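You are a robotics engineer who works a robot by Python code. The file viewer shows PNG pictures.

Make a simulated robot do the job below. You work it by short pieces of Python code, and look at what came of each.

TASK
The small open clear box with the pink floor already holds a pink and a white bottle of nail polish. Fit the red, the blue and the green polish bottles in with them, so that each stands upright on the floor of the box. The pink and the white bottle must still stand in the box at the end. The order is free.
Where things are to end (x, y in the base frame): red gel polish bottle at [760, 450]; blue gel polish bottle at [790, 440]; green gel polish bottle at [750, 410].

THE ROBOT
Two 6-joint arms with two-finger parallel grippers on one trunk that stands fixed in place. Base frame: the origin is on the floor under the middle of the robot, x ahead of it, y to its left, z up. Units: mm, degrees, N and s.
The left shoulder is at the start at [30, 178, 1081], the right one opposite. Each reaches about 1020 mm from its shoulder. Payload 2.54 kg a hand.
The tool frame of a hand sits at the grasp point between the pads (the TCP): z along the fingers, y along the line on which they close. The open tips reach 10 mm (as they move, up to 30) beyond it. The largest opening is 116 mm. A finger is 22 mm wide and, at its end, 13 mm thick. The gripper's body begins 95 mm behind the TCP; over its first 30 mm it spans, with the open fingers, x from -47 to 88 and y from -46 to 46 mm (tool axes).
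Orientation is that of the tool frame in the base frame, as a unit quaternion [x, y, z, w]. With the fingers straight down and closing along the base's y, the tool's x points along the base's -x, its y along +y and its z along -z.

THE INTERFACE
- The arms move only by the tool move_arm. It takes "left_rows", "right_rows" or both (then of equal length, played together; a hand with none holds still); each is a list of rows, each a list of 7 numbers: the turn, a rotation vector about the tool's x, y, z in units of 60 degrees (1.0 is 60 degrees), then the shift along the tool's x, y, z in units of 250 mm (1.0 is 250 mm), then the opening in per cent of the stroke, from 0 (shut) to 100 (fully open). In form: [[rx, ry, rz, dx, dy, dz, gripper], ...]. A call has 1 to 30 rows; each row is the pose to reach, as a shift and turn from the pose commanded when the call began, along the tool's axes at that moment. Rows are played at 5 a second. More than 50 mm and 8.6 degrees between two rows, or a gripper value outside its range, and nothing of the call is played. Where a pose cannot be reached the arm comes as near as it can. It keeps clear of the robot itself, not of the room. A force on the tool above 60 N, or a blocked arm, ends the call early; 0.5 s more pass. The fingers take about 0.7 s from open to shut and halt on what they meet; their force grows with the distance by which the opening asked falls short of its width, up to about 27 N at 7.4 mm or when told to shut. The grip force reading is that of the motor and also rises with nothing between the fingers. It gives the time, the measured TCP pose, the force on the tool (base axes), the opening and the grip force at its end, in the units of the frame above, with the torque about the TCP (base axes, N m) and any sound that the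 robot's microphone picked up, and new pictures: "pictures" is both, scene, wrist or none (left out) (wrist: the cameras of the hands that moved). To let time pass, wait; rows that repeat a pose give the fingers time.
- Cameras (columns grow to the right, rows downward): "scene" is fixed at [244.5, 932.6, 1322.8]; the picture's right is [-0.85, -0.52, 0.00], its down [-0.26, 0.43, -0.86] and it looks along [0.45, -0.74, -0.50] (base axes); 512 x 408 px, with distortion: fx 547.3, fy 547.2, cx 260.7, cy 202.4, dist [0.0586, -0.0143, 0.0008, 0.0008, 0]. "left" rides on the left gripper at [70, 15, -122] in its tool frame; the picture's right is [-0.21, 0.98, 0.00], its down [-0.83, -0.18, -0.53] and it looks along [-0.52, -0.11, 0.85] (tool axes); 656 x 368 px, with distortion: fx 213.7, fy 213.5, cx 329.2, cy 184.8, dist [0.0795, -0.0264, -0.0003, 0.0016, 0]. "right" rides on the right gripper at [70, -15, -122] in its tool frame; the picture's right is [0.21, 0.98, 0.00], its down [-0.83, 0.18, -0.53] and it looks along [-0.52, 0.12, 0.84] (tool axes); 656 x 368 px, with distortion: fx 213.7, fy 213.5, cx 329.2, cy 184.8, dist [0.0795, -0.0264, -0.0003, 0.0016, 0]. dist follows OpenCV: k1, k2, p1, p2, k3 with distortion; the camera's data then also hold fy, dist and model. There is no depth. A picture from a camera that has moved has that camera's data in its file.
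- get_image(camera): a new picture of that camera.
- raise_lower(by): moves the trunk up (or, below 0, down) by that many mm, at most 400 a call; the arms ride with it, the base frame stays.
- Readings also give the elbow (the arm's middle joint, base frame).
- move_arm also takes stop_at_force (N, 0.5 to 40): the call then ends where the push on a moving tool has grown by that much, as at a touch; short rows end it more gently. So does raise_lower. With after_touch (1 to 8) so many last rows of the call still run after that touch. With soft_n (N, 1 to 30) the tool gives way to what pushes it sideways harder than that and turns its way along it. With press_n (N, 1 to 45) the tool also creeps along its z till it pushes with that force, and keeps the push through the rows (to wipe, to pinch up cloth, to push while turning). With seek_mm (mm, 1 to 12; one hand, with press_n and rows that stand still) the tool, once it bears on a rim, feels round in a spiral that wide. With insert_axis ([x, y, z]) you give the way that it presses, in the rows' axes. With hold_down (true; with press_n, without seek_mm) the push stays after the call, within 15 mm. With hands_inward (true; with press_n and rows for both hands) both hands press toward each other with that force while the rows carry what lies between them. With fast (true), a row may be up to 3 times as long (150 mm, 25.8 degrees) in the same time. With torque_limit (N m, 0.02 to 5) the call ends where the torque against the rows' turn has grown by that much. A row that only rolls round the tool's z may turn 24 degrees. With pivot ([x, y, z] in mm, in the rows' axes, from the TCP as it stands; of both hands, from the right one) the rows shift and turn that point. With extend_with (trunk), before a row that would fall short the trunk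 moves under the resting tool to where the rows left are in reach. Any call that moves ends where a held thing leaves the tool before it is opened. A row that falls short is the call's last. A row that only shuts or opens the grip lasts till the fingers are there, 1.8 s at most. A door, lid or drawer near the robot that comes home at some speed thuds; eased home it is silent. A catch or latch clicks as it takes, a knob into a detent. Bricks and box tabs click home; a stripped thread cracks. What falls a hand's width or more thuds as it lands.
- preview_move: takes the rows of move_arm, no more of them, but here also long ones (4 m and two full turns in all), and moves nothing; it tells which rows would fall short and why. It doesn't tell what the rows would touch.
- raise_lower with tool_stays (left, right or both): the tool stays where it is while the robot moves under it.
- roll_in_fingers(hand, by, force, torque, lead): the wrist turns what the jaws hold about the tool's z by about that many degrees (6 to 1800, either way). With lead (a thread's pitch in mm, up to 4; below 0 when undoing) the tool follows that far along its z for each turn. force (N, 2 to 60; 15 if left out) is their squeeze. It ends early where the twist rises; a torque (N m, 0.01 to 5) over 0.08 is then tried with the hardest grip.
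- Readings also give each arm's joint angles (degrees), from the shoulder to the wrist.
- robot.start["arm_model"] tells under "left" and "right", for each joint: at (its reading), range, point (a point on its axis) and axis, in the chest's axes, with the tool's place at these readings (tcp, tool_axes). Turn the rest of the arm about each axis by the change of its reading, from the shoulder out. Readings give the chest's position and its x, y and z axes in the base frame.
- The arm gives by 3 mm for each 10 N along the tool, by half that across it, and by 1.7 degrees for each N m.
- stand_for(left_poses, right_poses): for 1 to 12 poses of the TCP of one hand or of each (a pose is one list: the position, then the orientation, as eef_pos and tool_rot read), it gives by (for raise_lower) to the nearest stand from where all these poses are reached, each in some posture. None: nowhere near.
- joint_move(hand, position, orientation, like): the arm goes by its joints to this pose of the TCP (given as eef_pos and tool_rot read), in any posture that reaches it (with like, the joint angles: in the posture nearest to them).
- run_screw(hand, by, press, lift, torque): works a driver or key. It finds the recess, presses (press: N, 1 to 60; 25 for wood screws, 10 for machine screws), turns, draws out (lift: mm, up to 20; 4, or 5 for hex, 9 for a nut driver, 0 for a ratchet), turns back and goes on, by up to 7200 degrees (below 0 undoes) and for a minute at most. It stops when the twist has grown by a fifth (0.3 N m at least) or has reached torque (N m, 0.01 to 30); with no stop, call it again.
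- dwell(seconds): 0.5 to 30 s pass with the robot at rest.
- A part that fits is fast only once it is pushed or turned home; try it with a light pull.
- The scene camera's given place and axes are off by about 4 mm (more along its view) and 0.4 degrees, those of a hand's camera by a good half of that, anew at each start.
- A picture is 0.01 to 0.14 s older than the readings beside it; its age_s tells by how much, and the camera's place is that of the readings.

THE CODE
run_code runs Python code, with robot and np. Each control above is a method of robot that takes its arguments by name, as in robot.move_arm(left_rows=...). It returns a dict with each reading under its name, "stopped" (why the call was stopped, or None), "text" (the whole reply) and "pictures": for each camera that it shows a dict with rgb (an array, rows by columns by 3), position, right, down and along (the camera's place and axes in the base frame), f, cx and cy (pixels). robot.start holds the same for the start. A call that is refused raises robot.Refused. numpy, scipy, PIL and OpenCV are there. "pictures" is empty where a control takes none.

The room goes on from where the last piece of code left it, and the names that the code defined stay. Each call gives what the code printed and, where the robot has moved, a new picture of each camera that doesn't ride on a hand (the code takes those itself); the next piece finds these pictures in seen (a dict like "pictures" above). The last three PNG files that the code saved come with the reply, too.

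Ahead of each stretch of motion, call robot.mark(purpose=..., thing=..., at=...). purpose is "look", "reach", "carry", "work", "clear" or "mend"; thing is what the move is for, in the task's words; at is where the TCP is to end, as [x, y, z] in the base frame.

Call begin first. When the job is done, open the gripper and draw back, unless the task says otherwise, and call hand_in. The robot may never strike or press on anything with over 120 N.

Request:
begin()

```text
The code runs in /workdir/runs/start0.
t: 0.0
left_eef_pos: [346.9, 451.9, 983.5]
left_tool_rot: [-0.001, 1.0, -0.001, -0.002]
left_force: [-0.6, 0.7, 0.7]
left_torque: [-0.04, -0.01, 0.01]
left_opening: 115.5
left_grip_force: 0.0
left_joint angles: [41.1, 9.2, 0.0, 127.5, 0.1, 89.9, -41.1]
left_elbow: [73.2, 218.2, 1431.3]
right_eef_pos: [612.6, 7.6, 979.1]
right_tool_rot: [0.0, 1.0, 0.0, 0.0]
right_force: [-0.3, -0.3, -0.1]
right_torque: [0.03, 0.0, -0.04]
right_opening: 115.9
right_grip_force: 0.0
right_joint angles: [-17.6, 36.9, 0.0, 114.8, 0.0, 89.9, 17.6]
right_elbow: [233.4, -115.4, 1366.0]
trunk travel left (down, up): [-129.0, 411.0]
chest position: [3.3, 0.8, 1080.3]
chest axes: [[1.0, 0.0, -0.0026], [0.0, 1.0, -0.0012], [0.0026, 0.0012, 1.0]]
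at 0 s; pictures: scene
```

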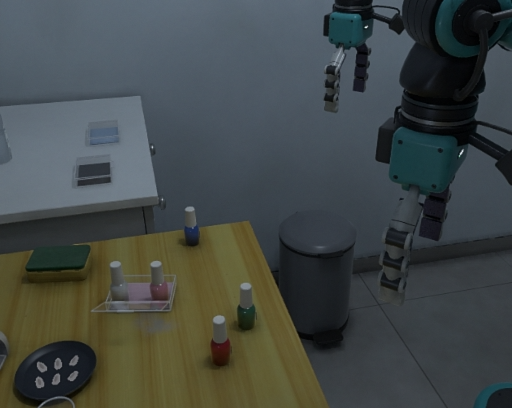

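```python
from PIL import Image
import cv2, json
print(robot.start.keys())
print(robot.start['arm_model'])
P={}
for c in ['scene','left','right']:
    r=robot.get_image(camera=c)
    print(r.keys())
    p=r['pictures'][c]; P[c]=p
    print({k:v for k,v in p.items() if k!='rgb'})
def save(img,name,box=None,s=3,gain=1):
    im=Image.fromarray(np.clip(img.astype(float)*gain,0,255).astype(np.uint8))
    if box: im=im.crop(box)
    im=im.resize((int(im.width*s),int(im.height*s)),Image.BICUBIC); im.save(name)
save(P['scene']['rgb'],'s.png',(70,190,290,380),5,1.5)
save(P['left']['rgb'],'l.png',None,2)
save(P['right']['rgb'],'r.png',None,2)
```

```text
dict_keys(['stopped', 'text', 't', 'left_eef_pos', 'left_tool_rot', 'left_force', 'left_torque', 'left_opening', 'left_grip_force', 'left_joint angles', 'left_elbow', 'right_eef_pos', 'right_tool_rot', 'right_force', 'right_torque', 'right_opening', 'right_grip_force', 'right_joint angles', 'right_elbow', 'trunk travel left (down, up)', 'chest position', 'chest axes', 'pictures', 'arm_model'])
{'left': {'at': [41.09, 9.19, 0.0, 127.49, 0.06, 89.91, -41.09], 'range': [[-129.0, 129.0], [-52.0, 84.0], [0.0, 0.0], [28.0, 167.0], [-164.0, 164.0], [-115.0, 115.0], [-172.0, 172.0]], 'point': [[27.6, 177.0, -162.1], [27.1, 176.8, 1.6], [39.6, 187.8, 106.4], [68.8, 213.5, 350.8], [264.5, 383.9, 152.9], [339.8, 449.7, 153.2], [340.1, 449.8, 88.2]], 'axis': [[-0.0026, -0.0012, 1.0], [0.0, 0.0, 0.0], [0.0, 0.0, 0.0], [0.0, 0.0, 0.0], [-0.7536, -0.6573, -0.0028], [-0.6573, 0.7536, -0.0018], [-0.0044, -0.0015, 1.0]], 'slides': [False, False, False, False, False, False, False], 'tcp': [340.9, 450.0, -91.8], 'tool_axes': [[-1.0, 0.0, -0.0044], [0.0, 1.0, 0.0015], [0.0044, 0.0015, -1.0]]}, 'right': {'at': [-17.65, 36.92, 0.0, 114.76, -0.02, 89.9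, 17.64], 'range': [[-129.0, 129.0], [-52.0, 84.0], [0.0, 0.0], [28.0, 167.0], [-164.0, 164.0], [-115.0, 115.0], [-172.0, 172.0]], 'point': [[27.6, -179.3, -162.6], [27.1, -179.5, 1.2], [87.6, -160.3, 86.2], [228.8, -115.4, 284.5], [511.6, -25.4, 148.6], [606.9, 4.9, 148.9], [607.2, 5.0, 83.9]], 'axis': [[0.0026, 0.0012, -1.0], [0.0, 0.0, 0.0], [0.0, 0.0, 0.0], [0.0, 0.0, 0.0], [0.9529, 0.3032, 0.0029], [-0.3032, 0.9529, 0.0001], [0.0044, 0.0014, -1.0]], 'slides': [False, False, False, False, False, False, False], 'tcp': [608.0, 5.3, -96.1], 'tool_axes': [[-1.0, -0.0001, -0.0044], [-0.0001, 1.0, 0.0014], [0.0044, 0.0014, -1.0]]}}
dict_keys(['stopped', 'text', 'taken', 'pictures'])
{'position': array([ 244.5,  932.6, 1322.8]), 'right': array([-0.855 , -0.5186,  0.    ]), 'down': array([-0.2613,  0.4308, -0.8638]), 'along': array([ 0.448 , -0.7386, -0.5038]), 'f': 547.3, 'cx': 260.7, 'cy': 202.4, 'fy': 547.2, 'dist': array([ 0.0586, -0.0143,  0.0008,  0.0008,  0.    ]), 'model': 'radial', 'age_s': 0.109}
dict_keys(['stopped', 'text', 'taken', 'pictures'])
{'position': array([ 275.3,  466.7, 1104.8]), 'right': array([ 2.138e-01,  9.769e-01, -9.000e-04]), 'down': array([ 0.8265, -0.1804,  0.5331]), 'along': array([ 0.5206, -0.1148, -0.846 ]), 'f': 213.7, 'cx': 329.2, 'cy': 184.8, 'fy': 213.5, 'dist': array([ 0.0795, -0.0264, -0.0003,  0.0016,  0.    ]), 'model': 'radial', 'age_s': 0.03}
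dict_keys(['stopped', 'text', 'taken', 'pictures'])
{'position': array([ 544.1,   -8.2, 1101.3]), 'right': array([-0.2149,  0.9767, -0.0013]), 'down': array([0.8261, 0.1824, 0.5333]), 'along': array([ 0.521 ,  0.1135, -0.8459]), 'f': 213.7, 'cx': 329.2, 'cy': 184.8, 'fy': 213.5, 'dist': array([ 0.0795, -0.0264, -0.0003,  0.0016,  0.    ]), 'model': 'radial', 'age_s': 0.045}
at 0 s; pictures: s.png, l.png, r.png
```

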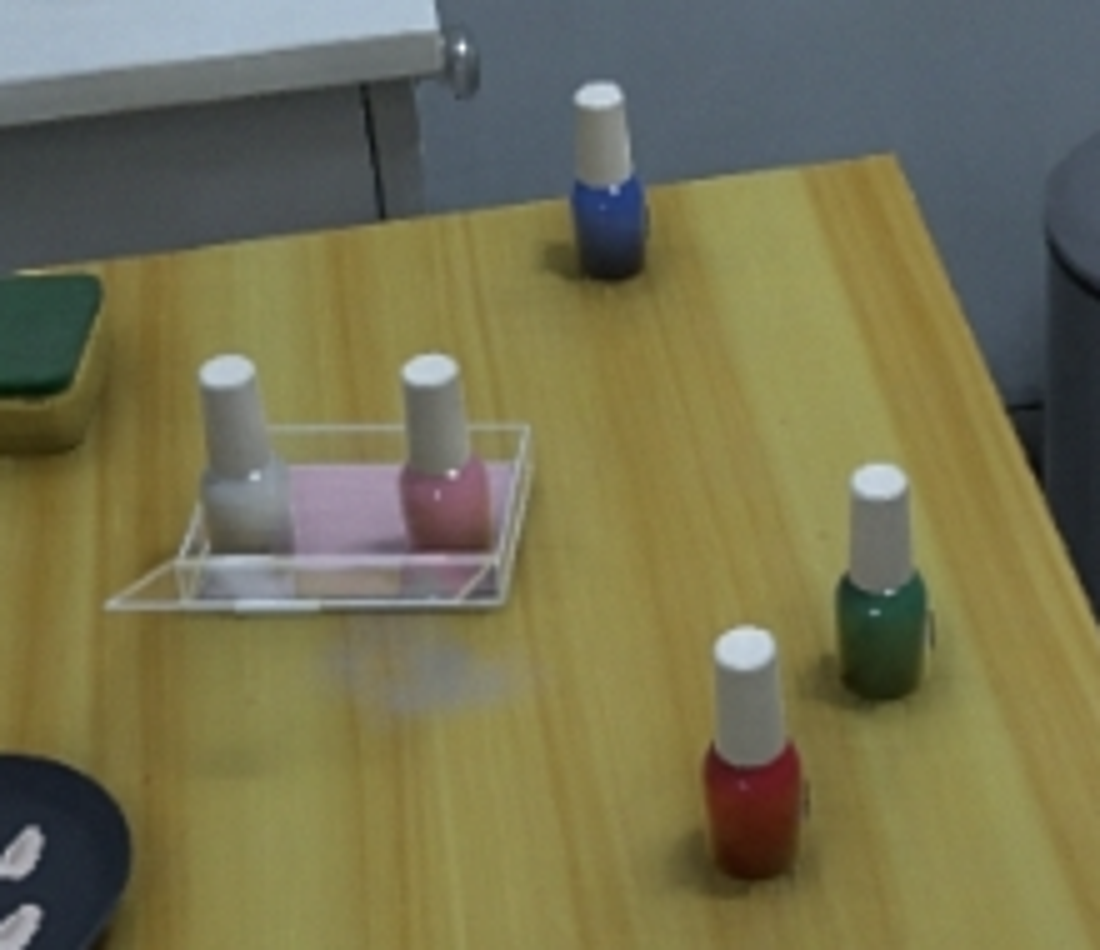

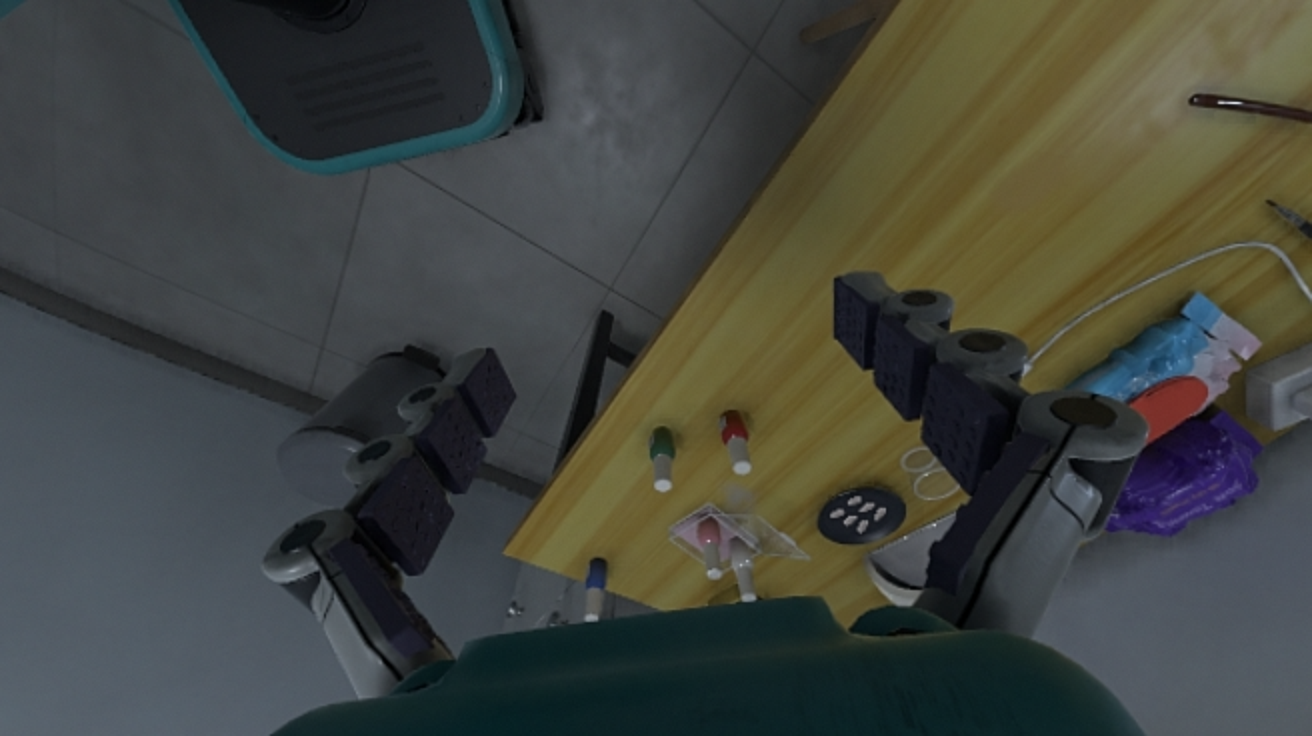

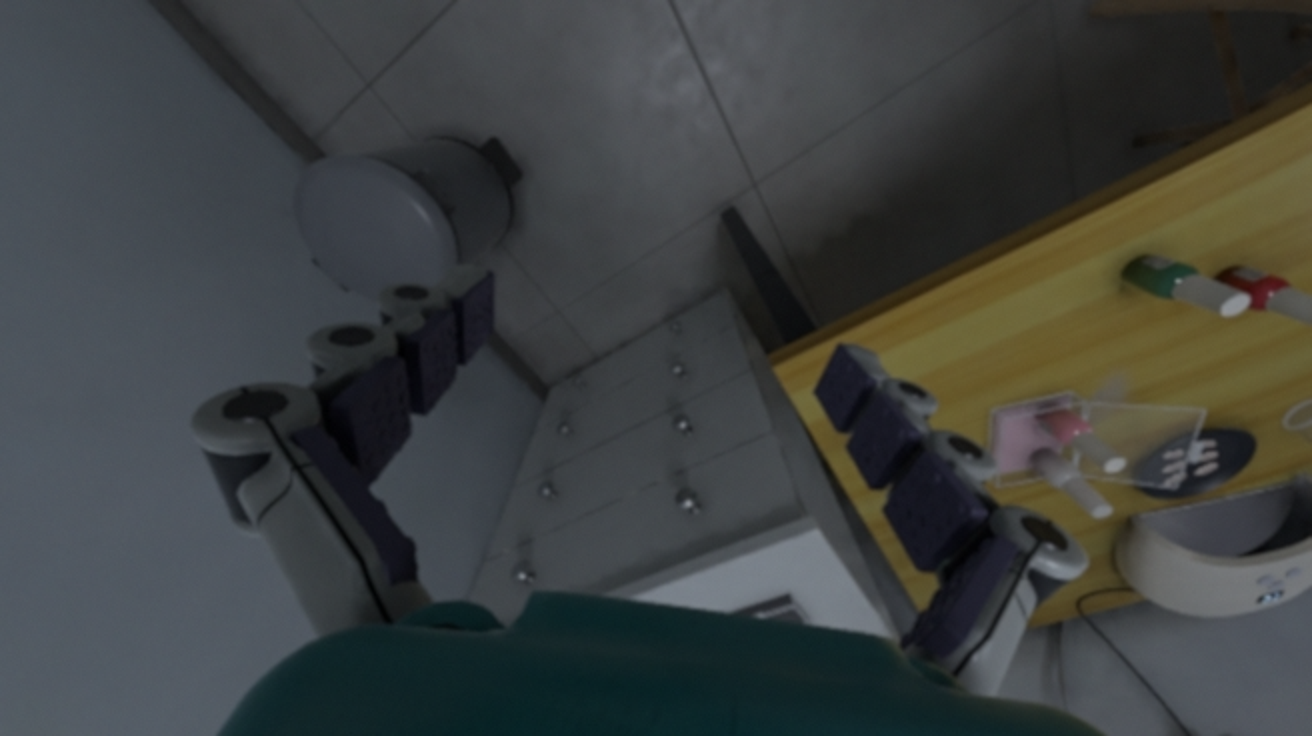

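```python
def avg(c,n=6):
    ims=[robot.get_image(camera=c)['pictures'][c] for _ in range(n)]
    p=dict(ims[-1]); p['rgb']=np.mean([i['rgb'].astype(float) for i in ims],0); return p
from PIL import ImageDraw
def grid(p,name,box,s,gain=1.5,step=10,pts=None):
    im=Image.fromarray(np.clip(p['rgb'].astype(float)*gain,0,255).astype(np.uint8)).crop(box)
    im=im.resize((im.width*s,im.height*s),Image.BICUBIC); d=ImageDraw.Draw(im)
    for x in range(-(-box[0]//step)*step,box[2],step):
        X=(x-box[0]+.5)*s; d.line([X,0,X,8],fill=(255,255,0)); d.text((X+2,8),str(x),fill=(255,255,0))
        for y in range(-(-box[1]//step)*step,box[3],step):
            Y=(y-box[1]+.5)*s; d.ellipse([X-1,Y-1,X+1,Y+1],fill=(0,255,255))
    for y in range(-(-box[1]//step)*step,box[3],step):
        Y=(y-box[1]+.5)*s; d.line([0,Y,8,Y],fill=(255,255,0)); d.text((10,Y-4),str(y),fill=(255,255,0))
    if pts is not None:
        for u,v in pts:
            X=(u-box[0]+.5)*s;Y=(v-box[1]+.5)*s; d.ellipse([X-1.5,Y-1.5,X+1.5,Y+1.5],fill=(255,0,0))
    im.save(name)
P={c:avg(c) for c in P}
grid(P['scene'],'s.png',(85,250,190,325),11)
grid(P['left'],'l.png',(285,195,415,320),8,1.8)
grid(P['right'],'r.png',(480,115,656,270),6,1.8)
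```

```text
at 0 s; pictures: s.png, l.png, r.png
```

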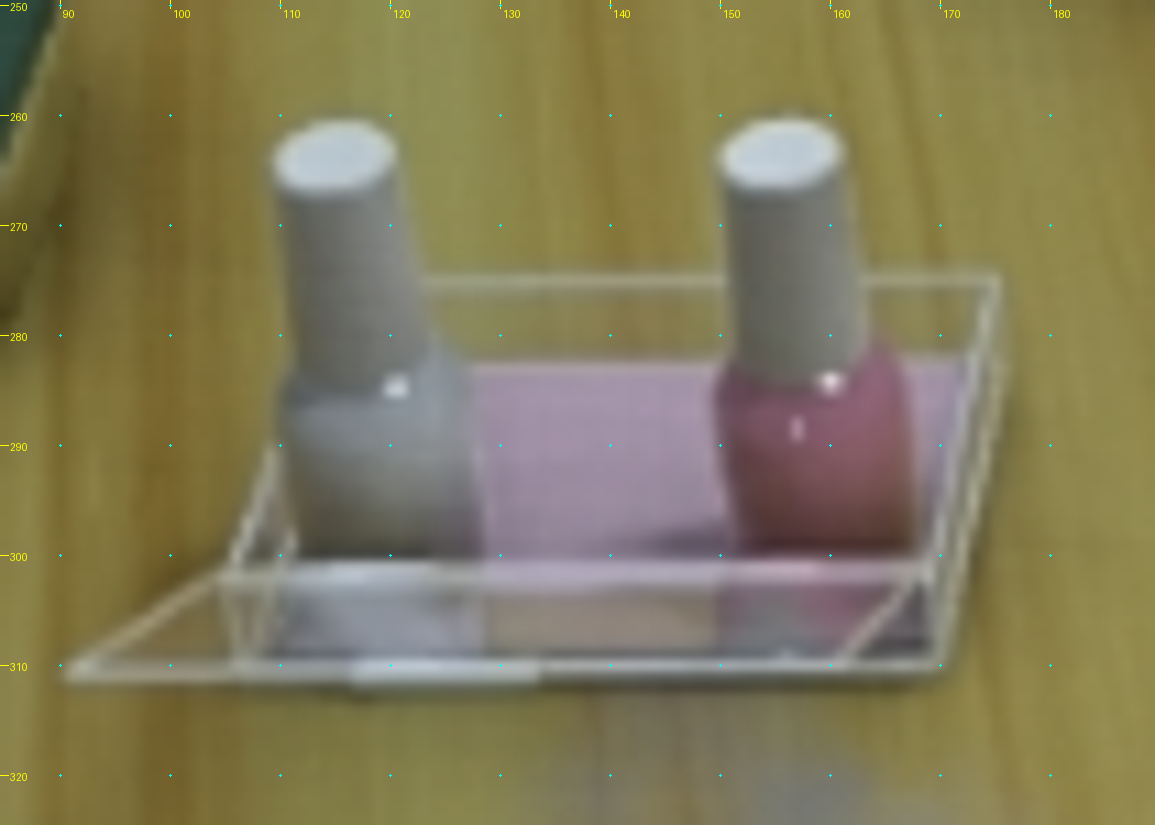

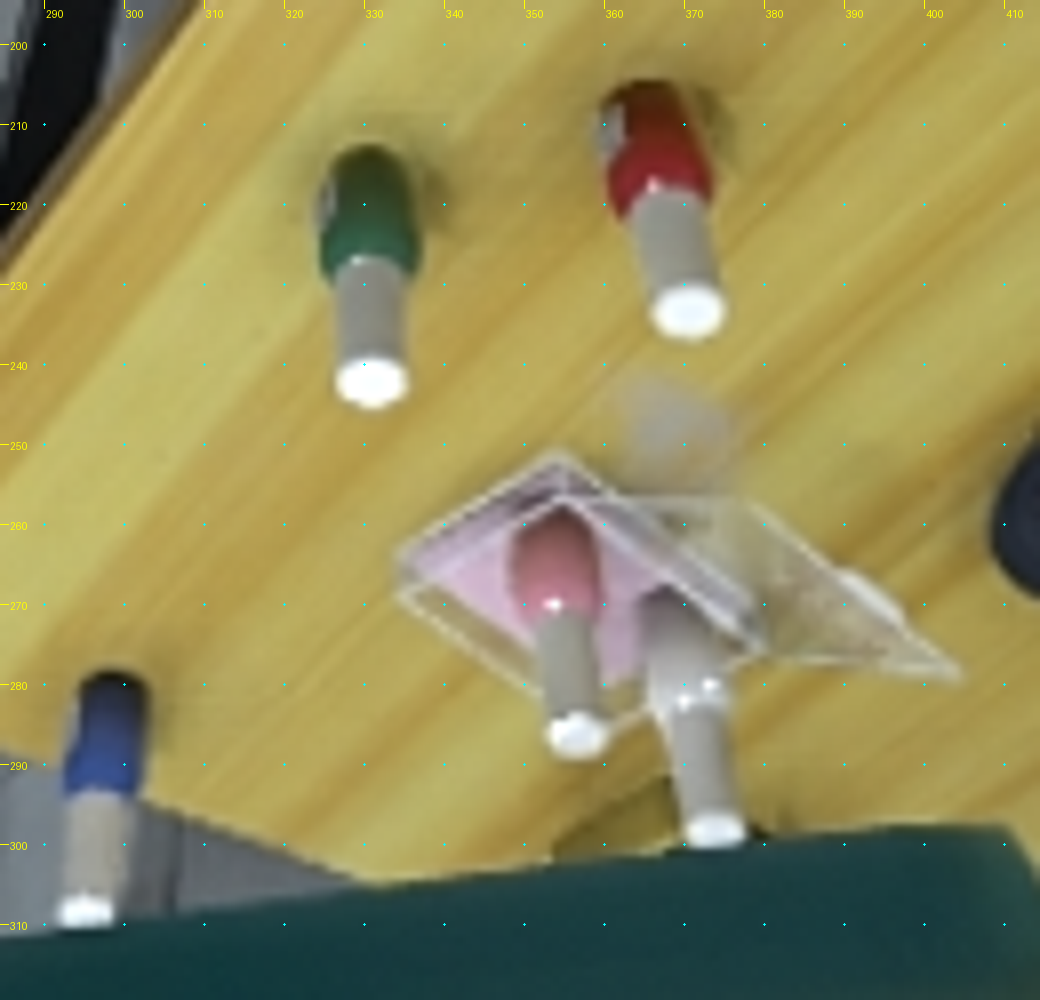

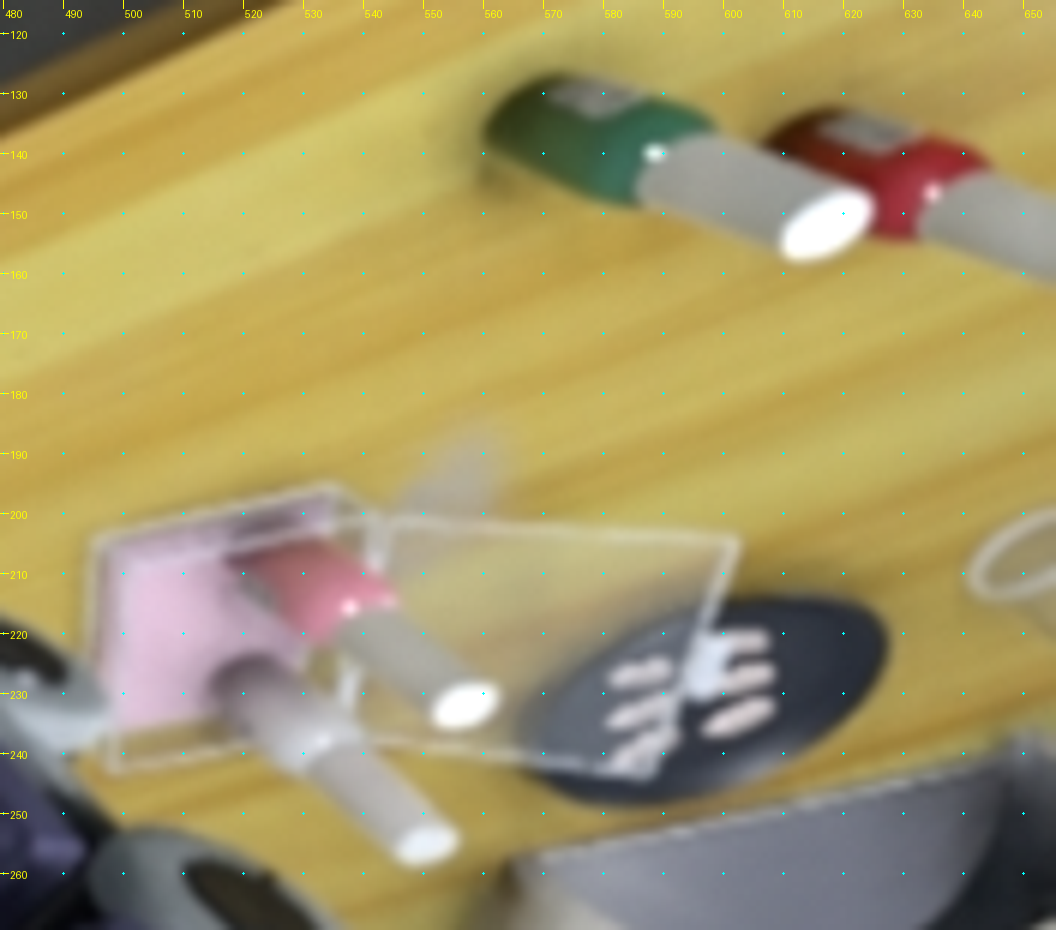

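```python
def K(p): return np.array([[p['f'],0,p['cx']],[0,p['fy'],p['cy']],[0,0,1.]])
def Rc(p): return np.array([p['right'],p['down'],p['along']])
def ray(p,uv):
    n=cv2.undistortPointsIter(np.array([[uv]],float),K(p),np.array(p['dist']),None,None,(3,100,1e-9))[0,0]
    d=Rc(p).T@np.array([n[0],n[1],1]); return np.array(p['position']),d/np.linalg.norm(d)
def proj(p,X):
    X=np.atleast_2d(np.array(X,float)); c=(X-p['position'])@Rc(p).T
    return cv2.projectPoints(c,np.zeros(3),np.zeros(3),K(p),np.array(p['dist']))[0][:,0]
def tri(obs):
    A=np.zeros((3,3));b=np.zeros(3)
    for p,uv in obs:
        o,d=ray(p,uv);M=np.eye(3)-np.outer(d,d);A+=M;b+=M@o
    X=np.linalg.solve(A,b)
    return X,[ (proj(p,X)[0]-uv).round(1) for p,uv in obs]
def onz(p,uv,z):
    o,d=ray(p,uv); return o+d*(z-o[2])/d[2]
np.set_printoptions(precision=1,suppress=True)
S,L,R_=P['scene'],P['left'],P['right']
obs={
'pink':[(S,(155.5,263.4)),(L,(356.5,286.4)),(R_,(557,232))],
'white':[(S,(114.9,263.6)),(L,(374,298.2)),(R_,(550.6,255))],
'green':[(S,(245.6,286)),(L,(331,242.3)),(R_,(617.3,152.2))],
'red':[(S,(218.6,319.2)),(L,(370.5,233.4))],
'blue':[(S,(189.3,208.7)),(L,(295.2,308.5))],
'rim near-right(-x,-y)':[(S,(175.2,275)),(L,(334.3,269))],
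'rim hinge -x':[(S,(169,301.5)),(L,(354.8,256.8)),(R_,(543,200.5))],
'rim hinge +x':[(S,(104.7,302)),(L,(380,276.3))],
'bot hinge -x':[(S,(170,310)),(L,(354.5,251.2)),(R_,(535,195.5))],
'bot -x-y':[(S,(175.8,283)),(L,(334.3,263.8)),(R_,(495.5,204.5))],
'lid -x':[(S,(160.5,310)),(L,(378.5,257.2)),(R_,(602,204.5))],
'lid +x':[(S,(90.7,311)),(L,(404.8,279)),(R_,(588,243.5))],
}
for k,o in obs.items(): print(k,*tri(o))
grid(S,'s.png',(170,195,270,375),6)
```

```text
pink [732.3 432.1 815.3] [array([2.8, 1. ]), array([1.4, 0.9]), array([-1.5,  0.9])]
white [785.5 464.8 814.9] [array([2.6, 1.2]), array([1.3, 0.9]), array([-1.2,  0.9])]
green [586.8 403.8 813. ] [array([2.5, 0.7]), array([1. , 0.9]), array([-1.6,  1. ])]
red [585.5 479.2 807.1] [array([0.7, 1.5]), array([-0.1,  1.2])]
blue [805.  261.6 804.1] [array([0.1, 0.5]), array([-0.2,  0.4])]
rim near-right(-x,-y) [751.4 375.3 748. ] [array([0.2, 0.7]), array([-0.1,  0.5])]
rim hinge -x [706.2 438.7 756.8] [array([2.8, 0.6]), array([1.4, 0.6]), array([-1.4,  1. ])]
rim hinge +x [801.3 487.6 750. ] [array([0.2, 0.6]), array([-0.1,  0.4])]
bot hinge -x [706.8 439.  739.3] [array([2.4, 0.7]), array([1. , 0.5]), array([-1. ,  0.9])]
bot -x-y [742.5 380.6 739.2] [array([2.1, 0.2]), array([1.1, 0.3]), array([-0.9,  0.6])]
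lid -x [675.3 491.3 792.5] [array([2.8, 1.1]), array([1.4, 1.1]), array([-1.7,  0.6])]
lid +x [759.5 543.3 792.9] [array([2.6, 0.6]), array([1.5, 0.6]), array([-1.5,  0.6])]
at 0 s; pictures: s.png
```

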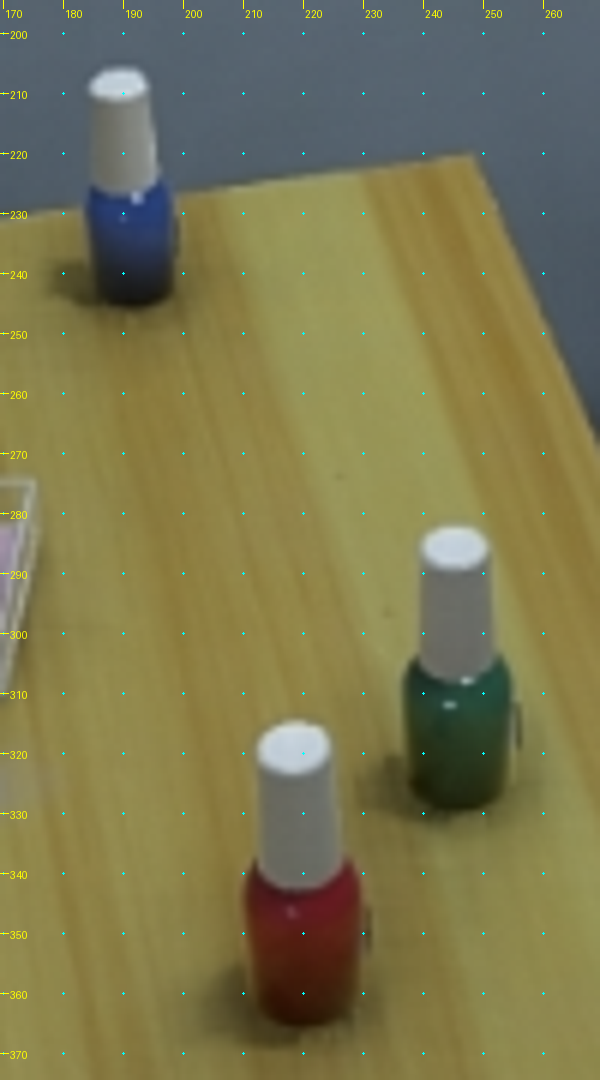

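```python
from scipy.spatial.transform import Rotation as Rot, Slerp
from scipy.optimize import least_squares
def blob(p,uv,r=9,frac=0.5):
    g=p['rgb'].astype(float).min(2); u,v=int(round(uv[0])),int(round(uv[1]))
    x0,y0=max(u-r,0),max(v-r,0)
    w=g[y0:v+r+1,x0:u+r+1]; s=8
    W=cv2.resize(w,None,fx=s,fy=s,interpolation=cv2.INTER_CUBIC)
    top=np.median(g[v-1:v+2,u-1:u+2]); th=top*0.8
    n,lab=cv2.connectedComponents((W>th).astype(np.uint8))
    m=lab==lab[int((v-y0+.5)*s),int((u-x0+.5)*s)]
    yy,xx=np.nonzero(m); return np.array([(xx.mean()+.5)/s-.5+x0,(yy.mean()+.5)/s-.5+y0]),m.sum()/s/s
for p,n in ((S,'scene'),(L,'left'),(R_,'right')): p['cam']=n
caps=['pink','white','green','red','blue']
for k in caps:
    new=[]
    for p,uv in obs[k]:
        c,a=blob(p,uv,11); print(k,p['cam'],uv,c.round(2),a); new.append((p,c))
    obs[k]=new
def corr(p,e):
    q=dict(p); Rm=Rc(p); q['position']=p['position']+Rm.T@e[:3]
    Rn=Rot.from_rotvec(np.radians(e[3:6])).as_matrix()@Rm
    q['right'],q['down'],q['along']=Rn; return q
sig={'scene':np.array([3,3,5,.3,.3,.3]),'left':np.array([1.8,1.8,2.5,.2,.2,.2]),'right':np.array([1.8,1.8,2.5,.2,.2,.2])}
def BA(obs,same=(('red','green','blue'),('pink','white')),pr=True):
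    ks=list(obs); X0=np.array([tri(obs[k])[0] for k in ks]); cs=list(sig)
    def f(x):
        E={c:x[6*i:6*i+6] for i,c in enumerate(cs)}; X=dict(zip(ks,x[18:].reshape(-1,3)))
        r=[E[c]/sig[c] for c in cs]
        for k in ks:
            for p,uv in obs[k]: r.append((proj(corr(p,E[p['cam']]),X[k])[0]-uv)/(0.3 if k.split('_')[0] in caps else 0.7))
        for g in same:
            for a in g[1:]: r.append([(X[a][2]-X[g[0]][2])/0.3])
        return np.concatenate(r)
    s=least_squares(f,np.r_[np.zeros(18),X0.ravel()]); x=s.x
    sd=np.sqrt(np.diag(np.linalg.inv(s.jac.T@s.jac)))
    E={c:x[6*i:6*i+6] for i,c in enumerate(cs)}; X=dict(zip(ks,x[18:].reshape(-1,3)))
    if pr:
        print('cost',s.cost,len(s.fun))
        for c in cs: print(c,np.array2string(E[c],precision=2))
        for i,k in enumerate(ks): print(k,X[k],sd[18+3*i:21+3*i],[float(np.linalg.norm(proj(corr(p,E[p['cam']]),X[k])[0]-uv).round(1)) for p,uv in obs[k]])
    return E,X
E,X=BA(obs)
def Ry(yaw): return Rot.from_euler('z',yaw,degrees=True)*Rot.from_quat([0,1,0,0])
poses=[[585,479,815,*Ry(31.5).as_quat()],[759,448,815,*Ry(31.5).as_quat()],[759,448,915,*Ry(31.5).as_quat()],[587,404,815,*Ry(-58.5).as_quat()],[750,408,815,*Ry(-58.5).as_quat()],[795,272,815,*Ry(-58.5).as_quat()],[795,437,815,*Ry(-58.5).as_quat()],[795,437,900,*Ry(-58.5).as_quat()]]
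print(robot.stand_for(left_poses=[list(map(float,p)) for p in poses])['text'])
```

```text
pink scene (155.5, 263.4) [155.5 263.5] 51.515625
pink left (356.5, 286.4) [356.6 286.3] 27.34375
pink right (557, 232) [556.9 232.1] 53.484375
white scene (114.9, 263.6) [115.  263.8] 53.984375
white left (374, 298.2) [373.7 298.1] 23.296875
white right (550.6, 255) [550.2 254.5] 56.46875
green scene (245.6, 286) [245.3 285.7] 58.9375
green left (331, 242.3) [330.9 242.2] 36.234375
green right (617.3, 152.2) [617.1 152.1] 99.71875
red scene (218.6, 319.2) [218.6 319.1] 76.125
red left (370.5, 233.4) [370.6 233.4] 40.46875
blue scene (189.3, 208.7) [189.4 208.7] 35.015625
blue left (295.2, 308.5) [295.1 308.3] 19.140625
cost 5.3836528317067796 85
scene [ 2.04  2.06  1.87  0.   -0.27 -0.14]
left [ 0.91  0.84 -0.59 -0.02 -0.14  0.  ]
right [-0.52 -0.08 -0.23  0.06  0.    0.02]
pink [729.9 431.9 815.6] [2.5 1.9 2.4] [0.1, 0.1, 0.2]
white [782.7 463.5 815.4] [2.8 2.  2.4] [0.1, 0.2, 0.3]
green [585.1 403.8 813.1] [2.  1.8 2.3] [0.1, 0.1, 0.0]
red [578.2 481.6 813.1] [2.  1.8 2.4] [0.1, 0.1]
blue [788.3 270.8 813.1] [3.1 2.3 2.4] [0.1, 0.1]
rim near-right(-x,-y) [738.7 380.6 756.6] [3.9 2.9 3.8] [0.2, 0.3]
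rim hinge -x [703.9 438.6 757.5] [2.6 2.1 2.8] [0.2, 0.3, 0.1]
rim hinge +x [788.9 490.1 757.7] [3.8 2.6 3.5] [0.2, 0.4]
bot hinge -x [704.5 438.5 740. ] [2.6 2.1 2.9] [0.2, 0.3, 0.1]
bot -x-y [739.9 380.4 739.8] [2.8 2.1 2.9] [0.6, 0.5, 0.4]
lid -x [673.1 490.9 793.3] [2.5 2.1 2.6] [0.1, 0.4, 0.2]
lid +x [756.7 542.6 793.9] [2.8 2.2 2.7] [0.3, 0.2, 0.2]
by: None
at 0 s; pictures: scene
```

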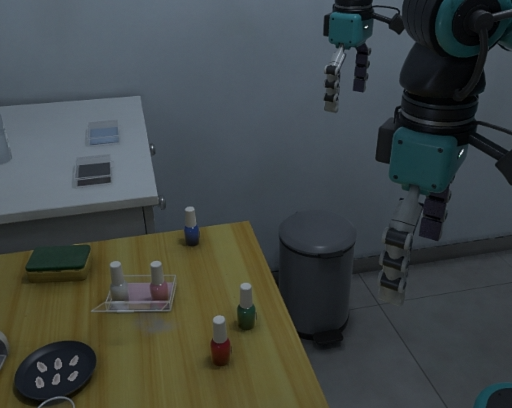

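```python
for p in poses:
    r=robot.stand_for(left_poses=[list(map(float,p))]); print(np.array(p[:3]),r['text'])
print(r)
def rows_for(p0,R0,wps):
    out=[]
    for p,Rr,g in wps:
        out.append([*map(float,(R0.inv()*Rr).as_rotvec(degrees=True)/60),*map(float,R0.inv().apply(np.array(p,float)-p0)/250),float(g)])
    return out
p0=np.array(robot.start['left_eef_pos']);R0=Rot.from_quat(robot.start['left_tool_rot'])
for p in poses:
    r=robot.preview_move(left_rows=rows_for(p0,R0,[(p[:3],Rot.from_quat(p[3:]),50)])); print(p[:3],r['text'])
```

```text
[585 479 815] by: 0.0
[759 448 815] by: None
[759 448 915] by: None
[587 404 815] by: 0.0
[750 408 815] by: None
[795 272 815] by: None
[795 437 815] by: None
[795 437 900] by: None
{'stopped': None, 'text': 'by: None', 'by': None, 'pictures': {}}
[585, 479, 815] every row is in reach
[759, 448, 815] every row is in reach
[759, 448, 915] every row is in reach
[587, 404, 815] every row is in reach
[750, 408, 815] every row is in reach
[795, 272, 815] every row is in reach
[795, 437, 815] left hand would fall short: row 1 (row 1: joint 2 at its end (1 is at the shoulder); short by 33.0 mm and 4.0 degrees; no clear posture reaches the last pose from here; it does with the tool turned by [16.0, -26.0, 0.0] degrees about the base axes; with extend_with the robot looks for a place from which the rows are in reach)
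[795, 437, 900] left hand would fall short: row 1 (row 1: joint 2 at its end (1 is at the shoulder); short by 30.0 mm and 4.0 degrees; no clear posture reaches the last pose from here; it does with the tool turned by [16.0, -26.0, 0.0] degrees about the base axes; with extend_with the robot looks for a place from which the rows are in reach)
at 0 s; pictures: scene
```

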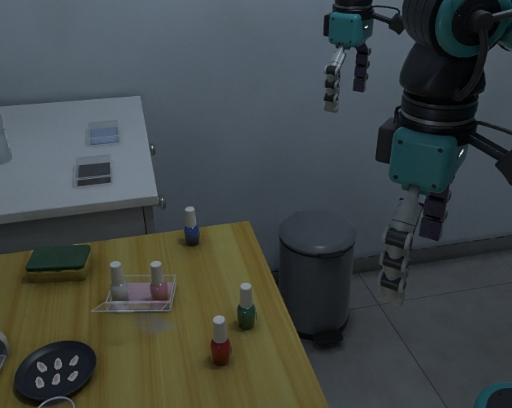

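```python
def RT(yaw,tilt): return Rot.from_euler('z',yaw,degrees=True)*Rot.from_euler('y',-tilt,degrees=True)*Rot.from_quat([0,1,0,0])
print(np.array2string(RT(0,30).as_matrix(),precision=2))
tests=[((780,265,815),40,30),((775,260,880),40,30),((790,426,817),72,30),((790,426,900),72,30),((575,480,815),22,12),((753,447,817),24,12),((753,447,915),24,12),((585,404,815),-40,15),((746,411,817),-54,15),((746,411,900),-54,15)]
for p,y,t in tests:
    Rr=RT(y,t); w=np.array(p)-245*Rr.apply([0,0,1])
    print(p,y,t,round(np.linalg.norm(w-[30.5,178,1082])),robot.stand_for(left_poses=[[*map(float,p),*map(float,Rr.as_quat())]])['text'],robot.preview_move(left_rows=rows_for(p0,R0,[(p,Rr,40)]))['text'])
print('cabinet corner',tri([(S,(157.5,196)),(R_,(409,265))]))
print('table corner',tri([(S,(248,220.5)),(R_,(386,183.5)),(L,(252,276.5))]))
grid(S,'s.png',(360,90,512,310),5,1.8)
```

```text
[[-0.87  0.    0.5 ]
 [ 0.    1.    0.  ]
 [-0.5   0.   -0.87]]
(780, 265, 815) 40 30 658 by: 0.0 every row is in reach
(775, 260, 880) 40 30 651 by: 0.0 every row is in reach
(790, 426, 817) 72 30 735 by: 0.0 every row is in reach
(790, 426, 900) 72 30 734 by: 0.0 every row is in reach
(575, 480, 815) 22 12 573 by: 0.0 every row is in reach
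(753, 447, 817) 24 12 721 by: 0.0 every row is in reach
(753, 447, 915) 24 12 724 by: 0.0 every row is in reach
(585, 404, 815) -40 15 573 by: 0.0 every row is in reach
(746, 411, 817) -54 15 736 by: 0.0 every row is in reach
(746, 411, 900) -54 15 737 by: 0.0 every row is in reach
cabinet corner (array([895.7, 244.6, 796.4]), [array([0.3, 0.3]), array([0. , 0.5])])
table corner (array([744.1, 150.8, 738. ]), [array([1.8, 0.8]), array([-0.3,  1.5]), array([0.5, 0.1])])
at 0 s; pictures: scene, s.png
```

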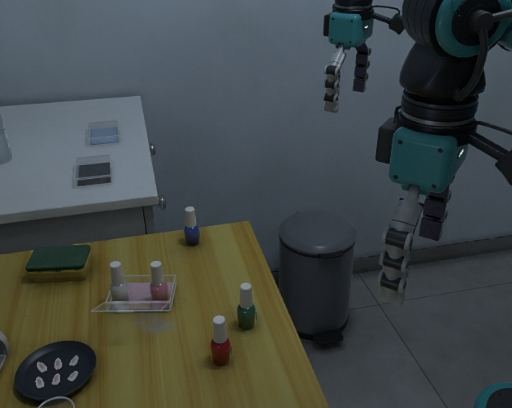

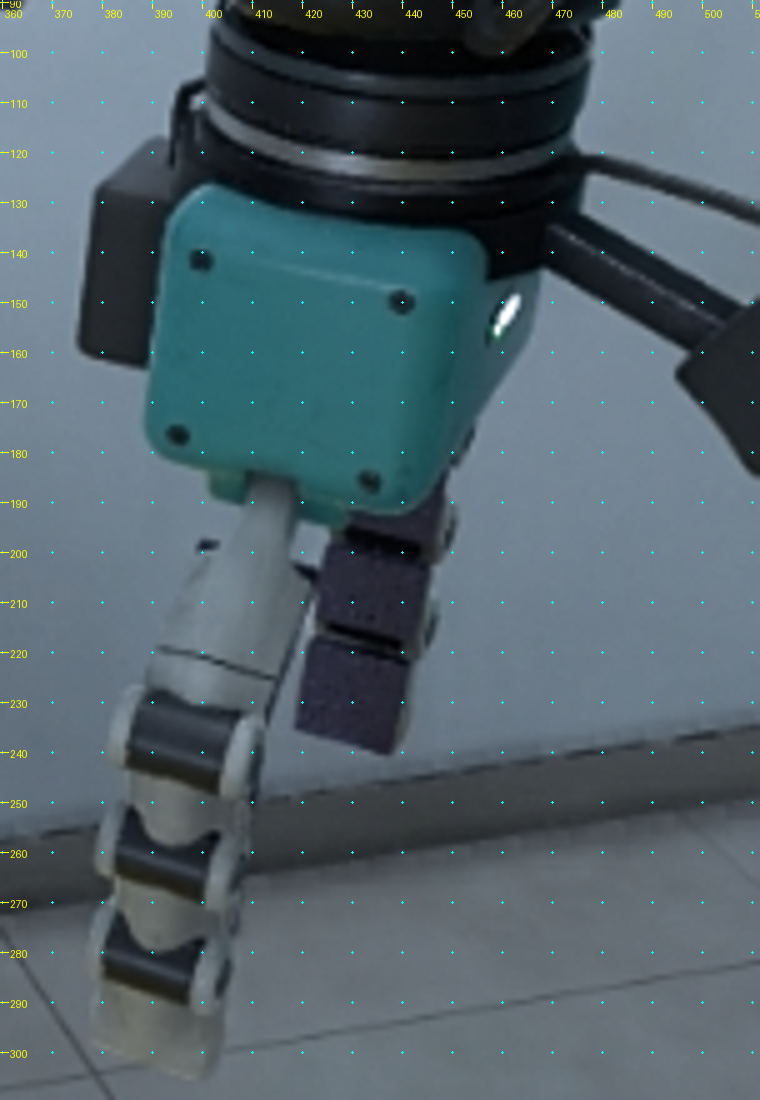

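```python
st={'p':np.array(robot.start['left_eef_pos']),'R':Rot.from_quat(robot.start['left_tool_rot']),'g':100.}
def plan(pts,Rend=None,g=None,step=42,rstep=7.5,rspan=(0,1),gspan=(0,1),rad=25,nmin=2):
    Q=[st['p']]+[np.array(p,float) for p in pts]; Rend=st['R'] if Rend is None else Rend; g=st['g'] if g is None else g
    D=[Q[0]]
    for i in range(1,len(Q)-1):
        a,b=Q[i-1]-Q[i],Q[i+1]-Q[i]; la,lb=np.linalg.norm(a),np.linalg.norm(b)
        A=Q[i]+a/la*min(rad,la/2);B=Q[i]+b/lb*min(rad,lb/2)
        for t in np.linspace(0,1,15): D.append((1-t)**2*A+2*t*(1-t)*Q[i]+t*t*B)
    D.append(Q[-1]); D=np.array(D); s=np.r_[0,np.cumsum(np.linalg.norm(np.diff(D,axis=0),axis=1)+1e-9)]; s/=s[-1]
    sl=Slerp([0,1],Rot.concatenate([st['R'],Rend]))
    sp=lambda f,a: float(np.clip((f-a[0])/(a[1]-a[0]),0,1))
    for n in range(nmin,31):
        k=np.arange(n); w=np.minimum(1,np.minimum(k+.8,n-k-.2)/2.6); fr=np.cumsum(w)/w.sum()
        W=[(np.array([np.interp(f,s,D[:,j]) for j in range(3)]),sl(sp(f,rspan)),st['g']+(g-st['g'])*sp(f,gspan)) for f in fr]
        A=[(st['p'],st['R'],0)]+W
        if max(np.linalg.norm(a[0]-b[0]) for a,b in zip(A,W))<=step and max(np.degrees((a[1].inv()*b[1]).magnitude()) for a,b in zip(A,W))<=rstep: break
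    return W
def show(r):
    Rm=Rot.from_quat(r['left_tool_rot'])
    print('t',r['t'],'stopped',r['stopped'],'pos',r['left_eef_pos'],'cmd',st['p'],'roterr',np.array2string((Rm*st['R'].inv()).as_rotvec(degrees=True),precision=2),'F',r['left_force'],'open',r['left_opening'],'grip',r['left_grip_force'],'q',r['left_joint angles'])
    for l in r['text'].splitlines():
        if not l.startswith(('left_','right_','t:','chest','trunk')): print('  >',l)
def play(W,**kw):
    global last
    r=robot.move_arm(left_rows=rows_for(st['p'],st['R'],W),**kw); last=r
    st['p'],st['R'],st['g']=np.array(W[-1][0]),W[-1][1],W[-1][2]
    show(r)
    if r['stopped']: st['p']=np.array(r['left_eef_pos'])
    return r
def snap():
    a=avg('left',4);a['cam']='left';b=avg('scene',4);b['cam']='scene'
    for q in (a,b): q['tcp']=np.array(last['left_eef_pos']);q['Rt']=Rot.from_quat(last['left_tool_rot'])
    return a,b
f32=np.array([np.cos(np.radians(32)),np.sin(np.radians(32)),0])
hov=np.array([788.3,270.8,868])-30*f32
W=plan([hov],RT(32,30),32,gspan=(0.1,0.8))
pv=robot.preview_move(left_rows=rows_for(st['p'],st['R'],W))['text'];print(len(W),pv)
if pv.startswith('every'):
    robot.mark(purpose='reach',thing='blue gel polish bottle',at=[float(v) for v in hov])
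    r=play(W)
    L1,S1=snap()
    grid(L1,'l.png',(0,0,656,368),2,1.4,50)
    grid(S1,'s.png',(140,110,260,260),7,1.6)
```

```text
14 every row is in reach
t 4.1 stopped None pos [760.9, 253.3, 872.8] cmd [762.9 254.9 868. ] roterr [ 0.21 -0.21 -0.22] F [0.7, -0.1, -0.2] open 37.0 grip 0.0 q [0.8, 51.3, 0.0, 130.9, -16.7, 64.2, 34.7]
  > left joints allow a turn about the tool's z of: [200.0, -130.0]
at 4 s; pictures: scene, l.png, s.png
```

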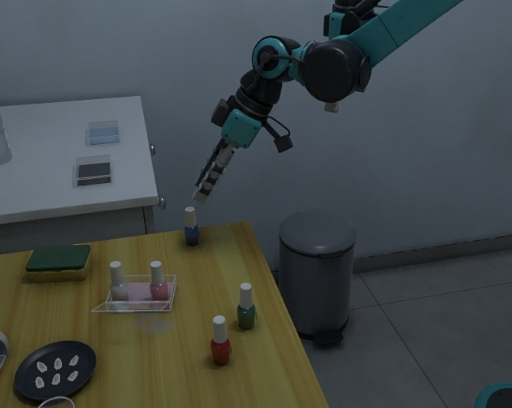

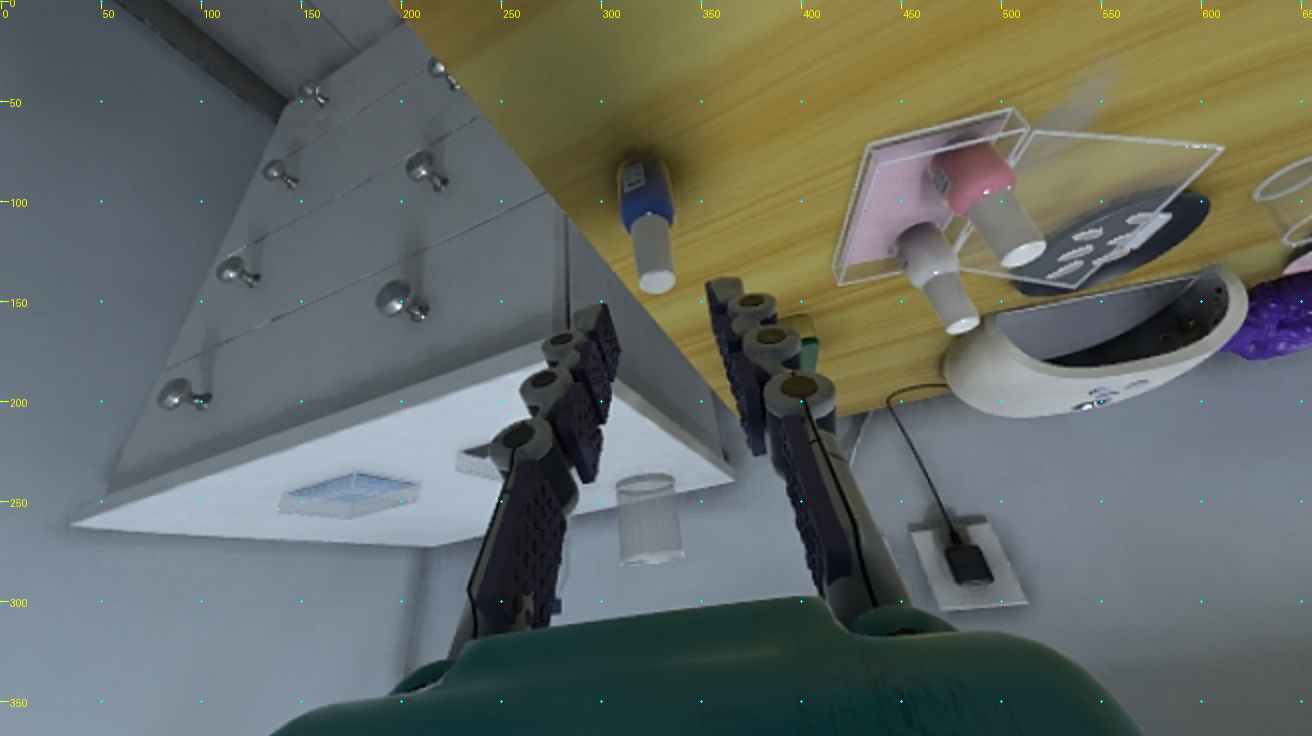

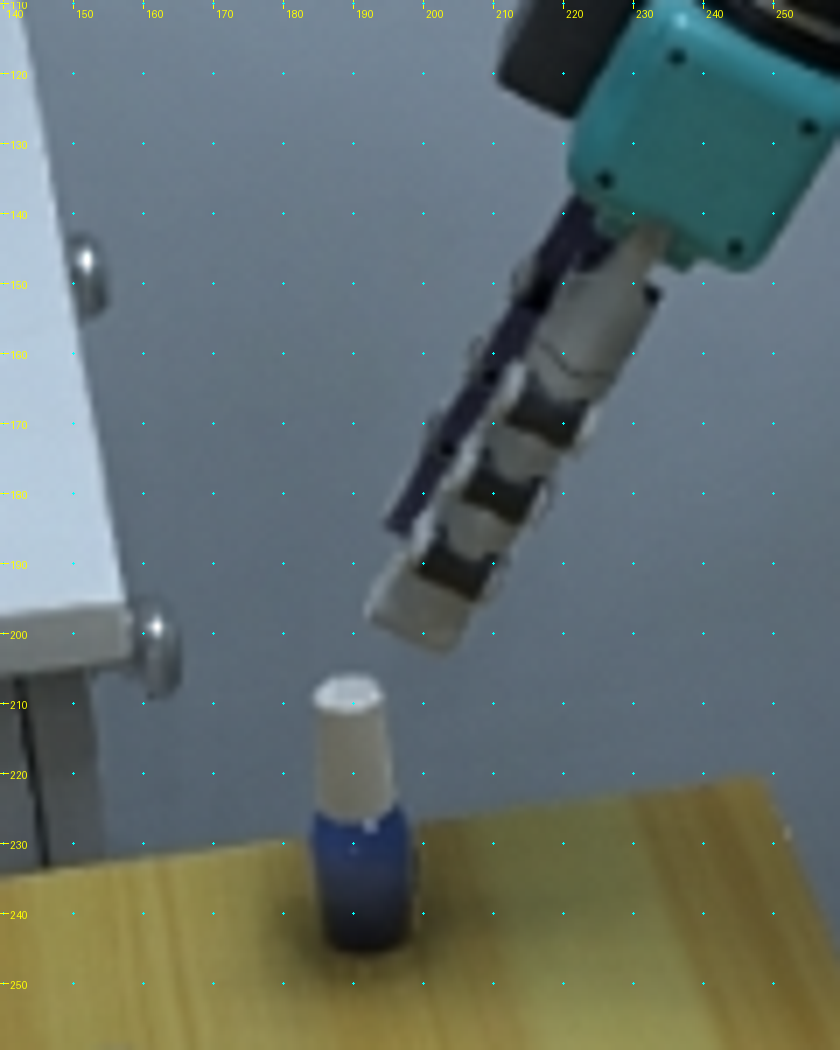

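```python
grid(L1,'l.png',(270,65,400,200),8,1.8)
grid(L1,'b.png',(405,45,545,175),8,1.5)
print(L1['position'],L1['tcp'],L1['Rt'].inv().apply(L1['position']-L1['tcp']), R0.inv().apply(L['position']-p0))
print(np.array2string(L1['Rt'].inv().apply(Rc(L1)),precision=4));print(np.array2string(R0.inv().apply(Rc(L)),precision=4))
print(last['text'])
for k,uv in (('blue',(328,140)),('pink',(511,126)),('white',(481,162))):
    c,a=blob(L1,uv,16); print(k,c,a,proj(corr(L1,E['left']),X[k]))
```

```text
[650.2 202.2 942.4] [760.9 253.3 872.8] [  69.4   14.9 -121.1] [  72.1   14.7 -121. ]
[[-0.2136  0.9769  0.0027]
 [-0.8257 -0.179  -0.535 ]
 [-0.5221 -0.1165  0.8448]]
[[-0.2158  0.9765 -0.0019]
 [-0.824  -0.1831 -0.536 ]
 [-0.5238 -0.1142  0.8441]]
t: 4.1
left_eef_pos: [760.9, 253.3, 872.8]
left_tool_rot: [-0.264, 0.928, 0.072, 0.251]
left_force: [0.7, -0.1, -0.2]
left_torque: [0.04, -0.01, -0.01]
left_opening: 37.0
left_grip_force: 0.0
left_joint angles: [0.8, 51.3, 0.0, 130.9, -16.7, 64.2, 34.7]
left_elbow: [305.8, 182.6, 1298.8]
right_eef_pos: [613.6, 6.0, 978.2]
right_tool_rot: [0.0, 1.0, 0.0, 0.0]
right_force: [-0.8, 0.6, 0.1]
right_torque: [0.0, 0.0, -0.03]
right_opening: 115.9
right_grip_force: 0.0
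right_joint angles: [-17.7, 36.8, 0.0, 114.8, -0.1, 89.9, 17.7]
right_elbow: [232.8, -113.9, 1365.7]
left joints allow a turn about the tool's z of: [200.0, -130.0]
trunk travel left (down, up): [-129.0, 411.0]
chest position: [3.6, 1.5, 1079.0]
chest axes: [[1.0, 0.0, -0.0037], [0.0, 1.0, -0.0006], [0.0037, 0.0006, 1.0]]
blue [328.2 140.5] 157.421875 [[328.4 137.3]]
pink [511.6 126.7] 164.328125 [[512.3 124.6]]
white [481.2 162.2] 82.1875 [[481.4 160.6]]
at 4 s; pictures: l.png, b.png
```

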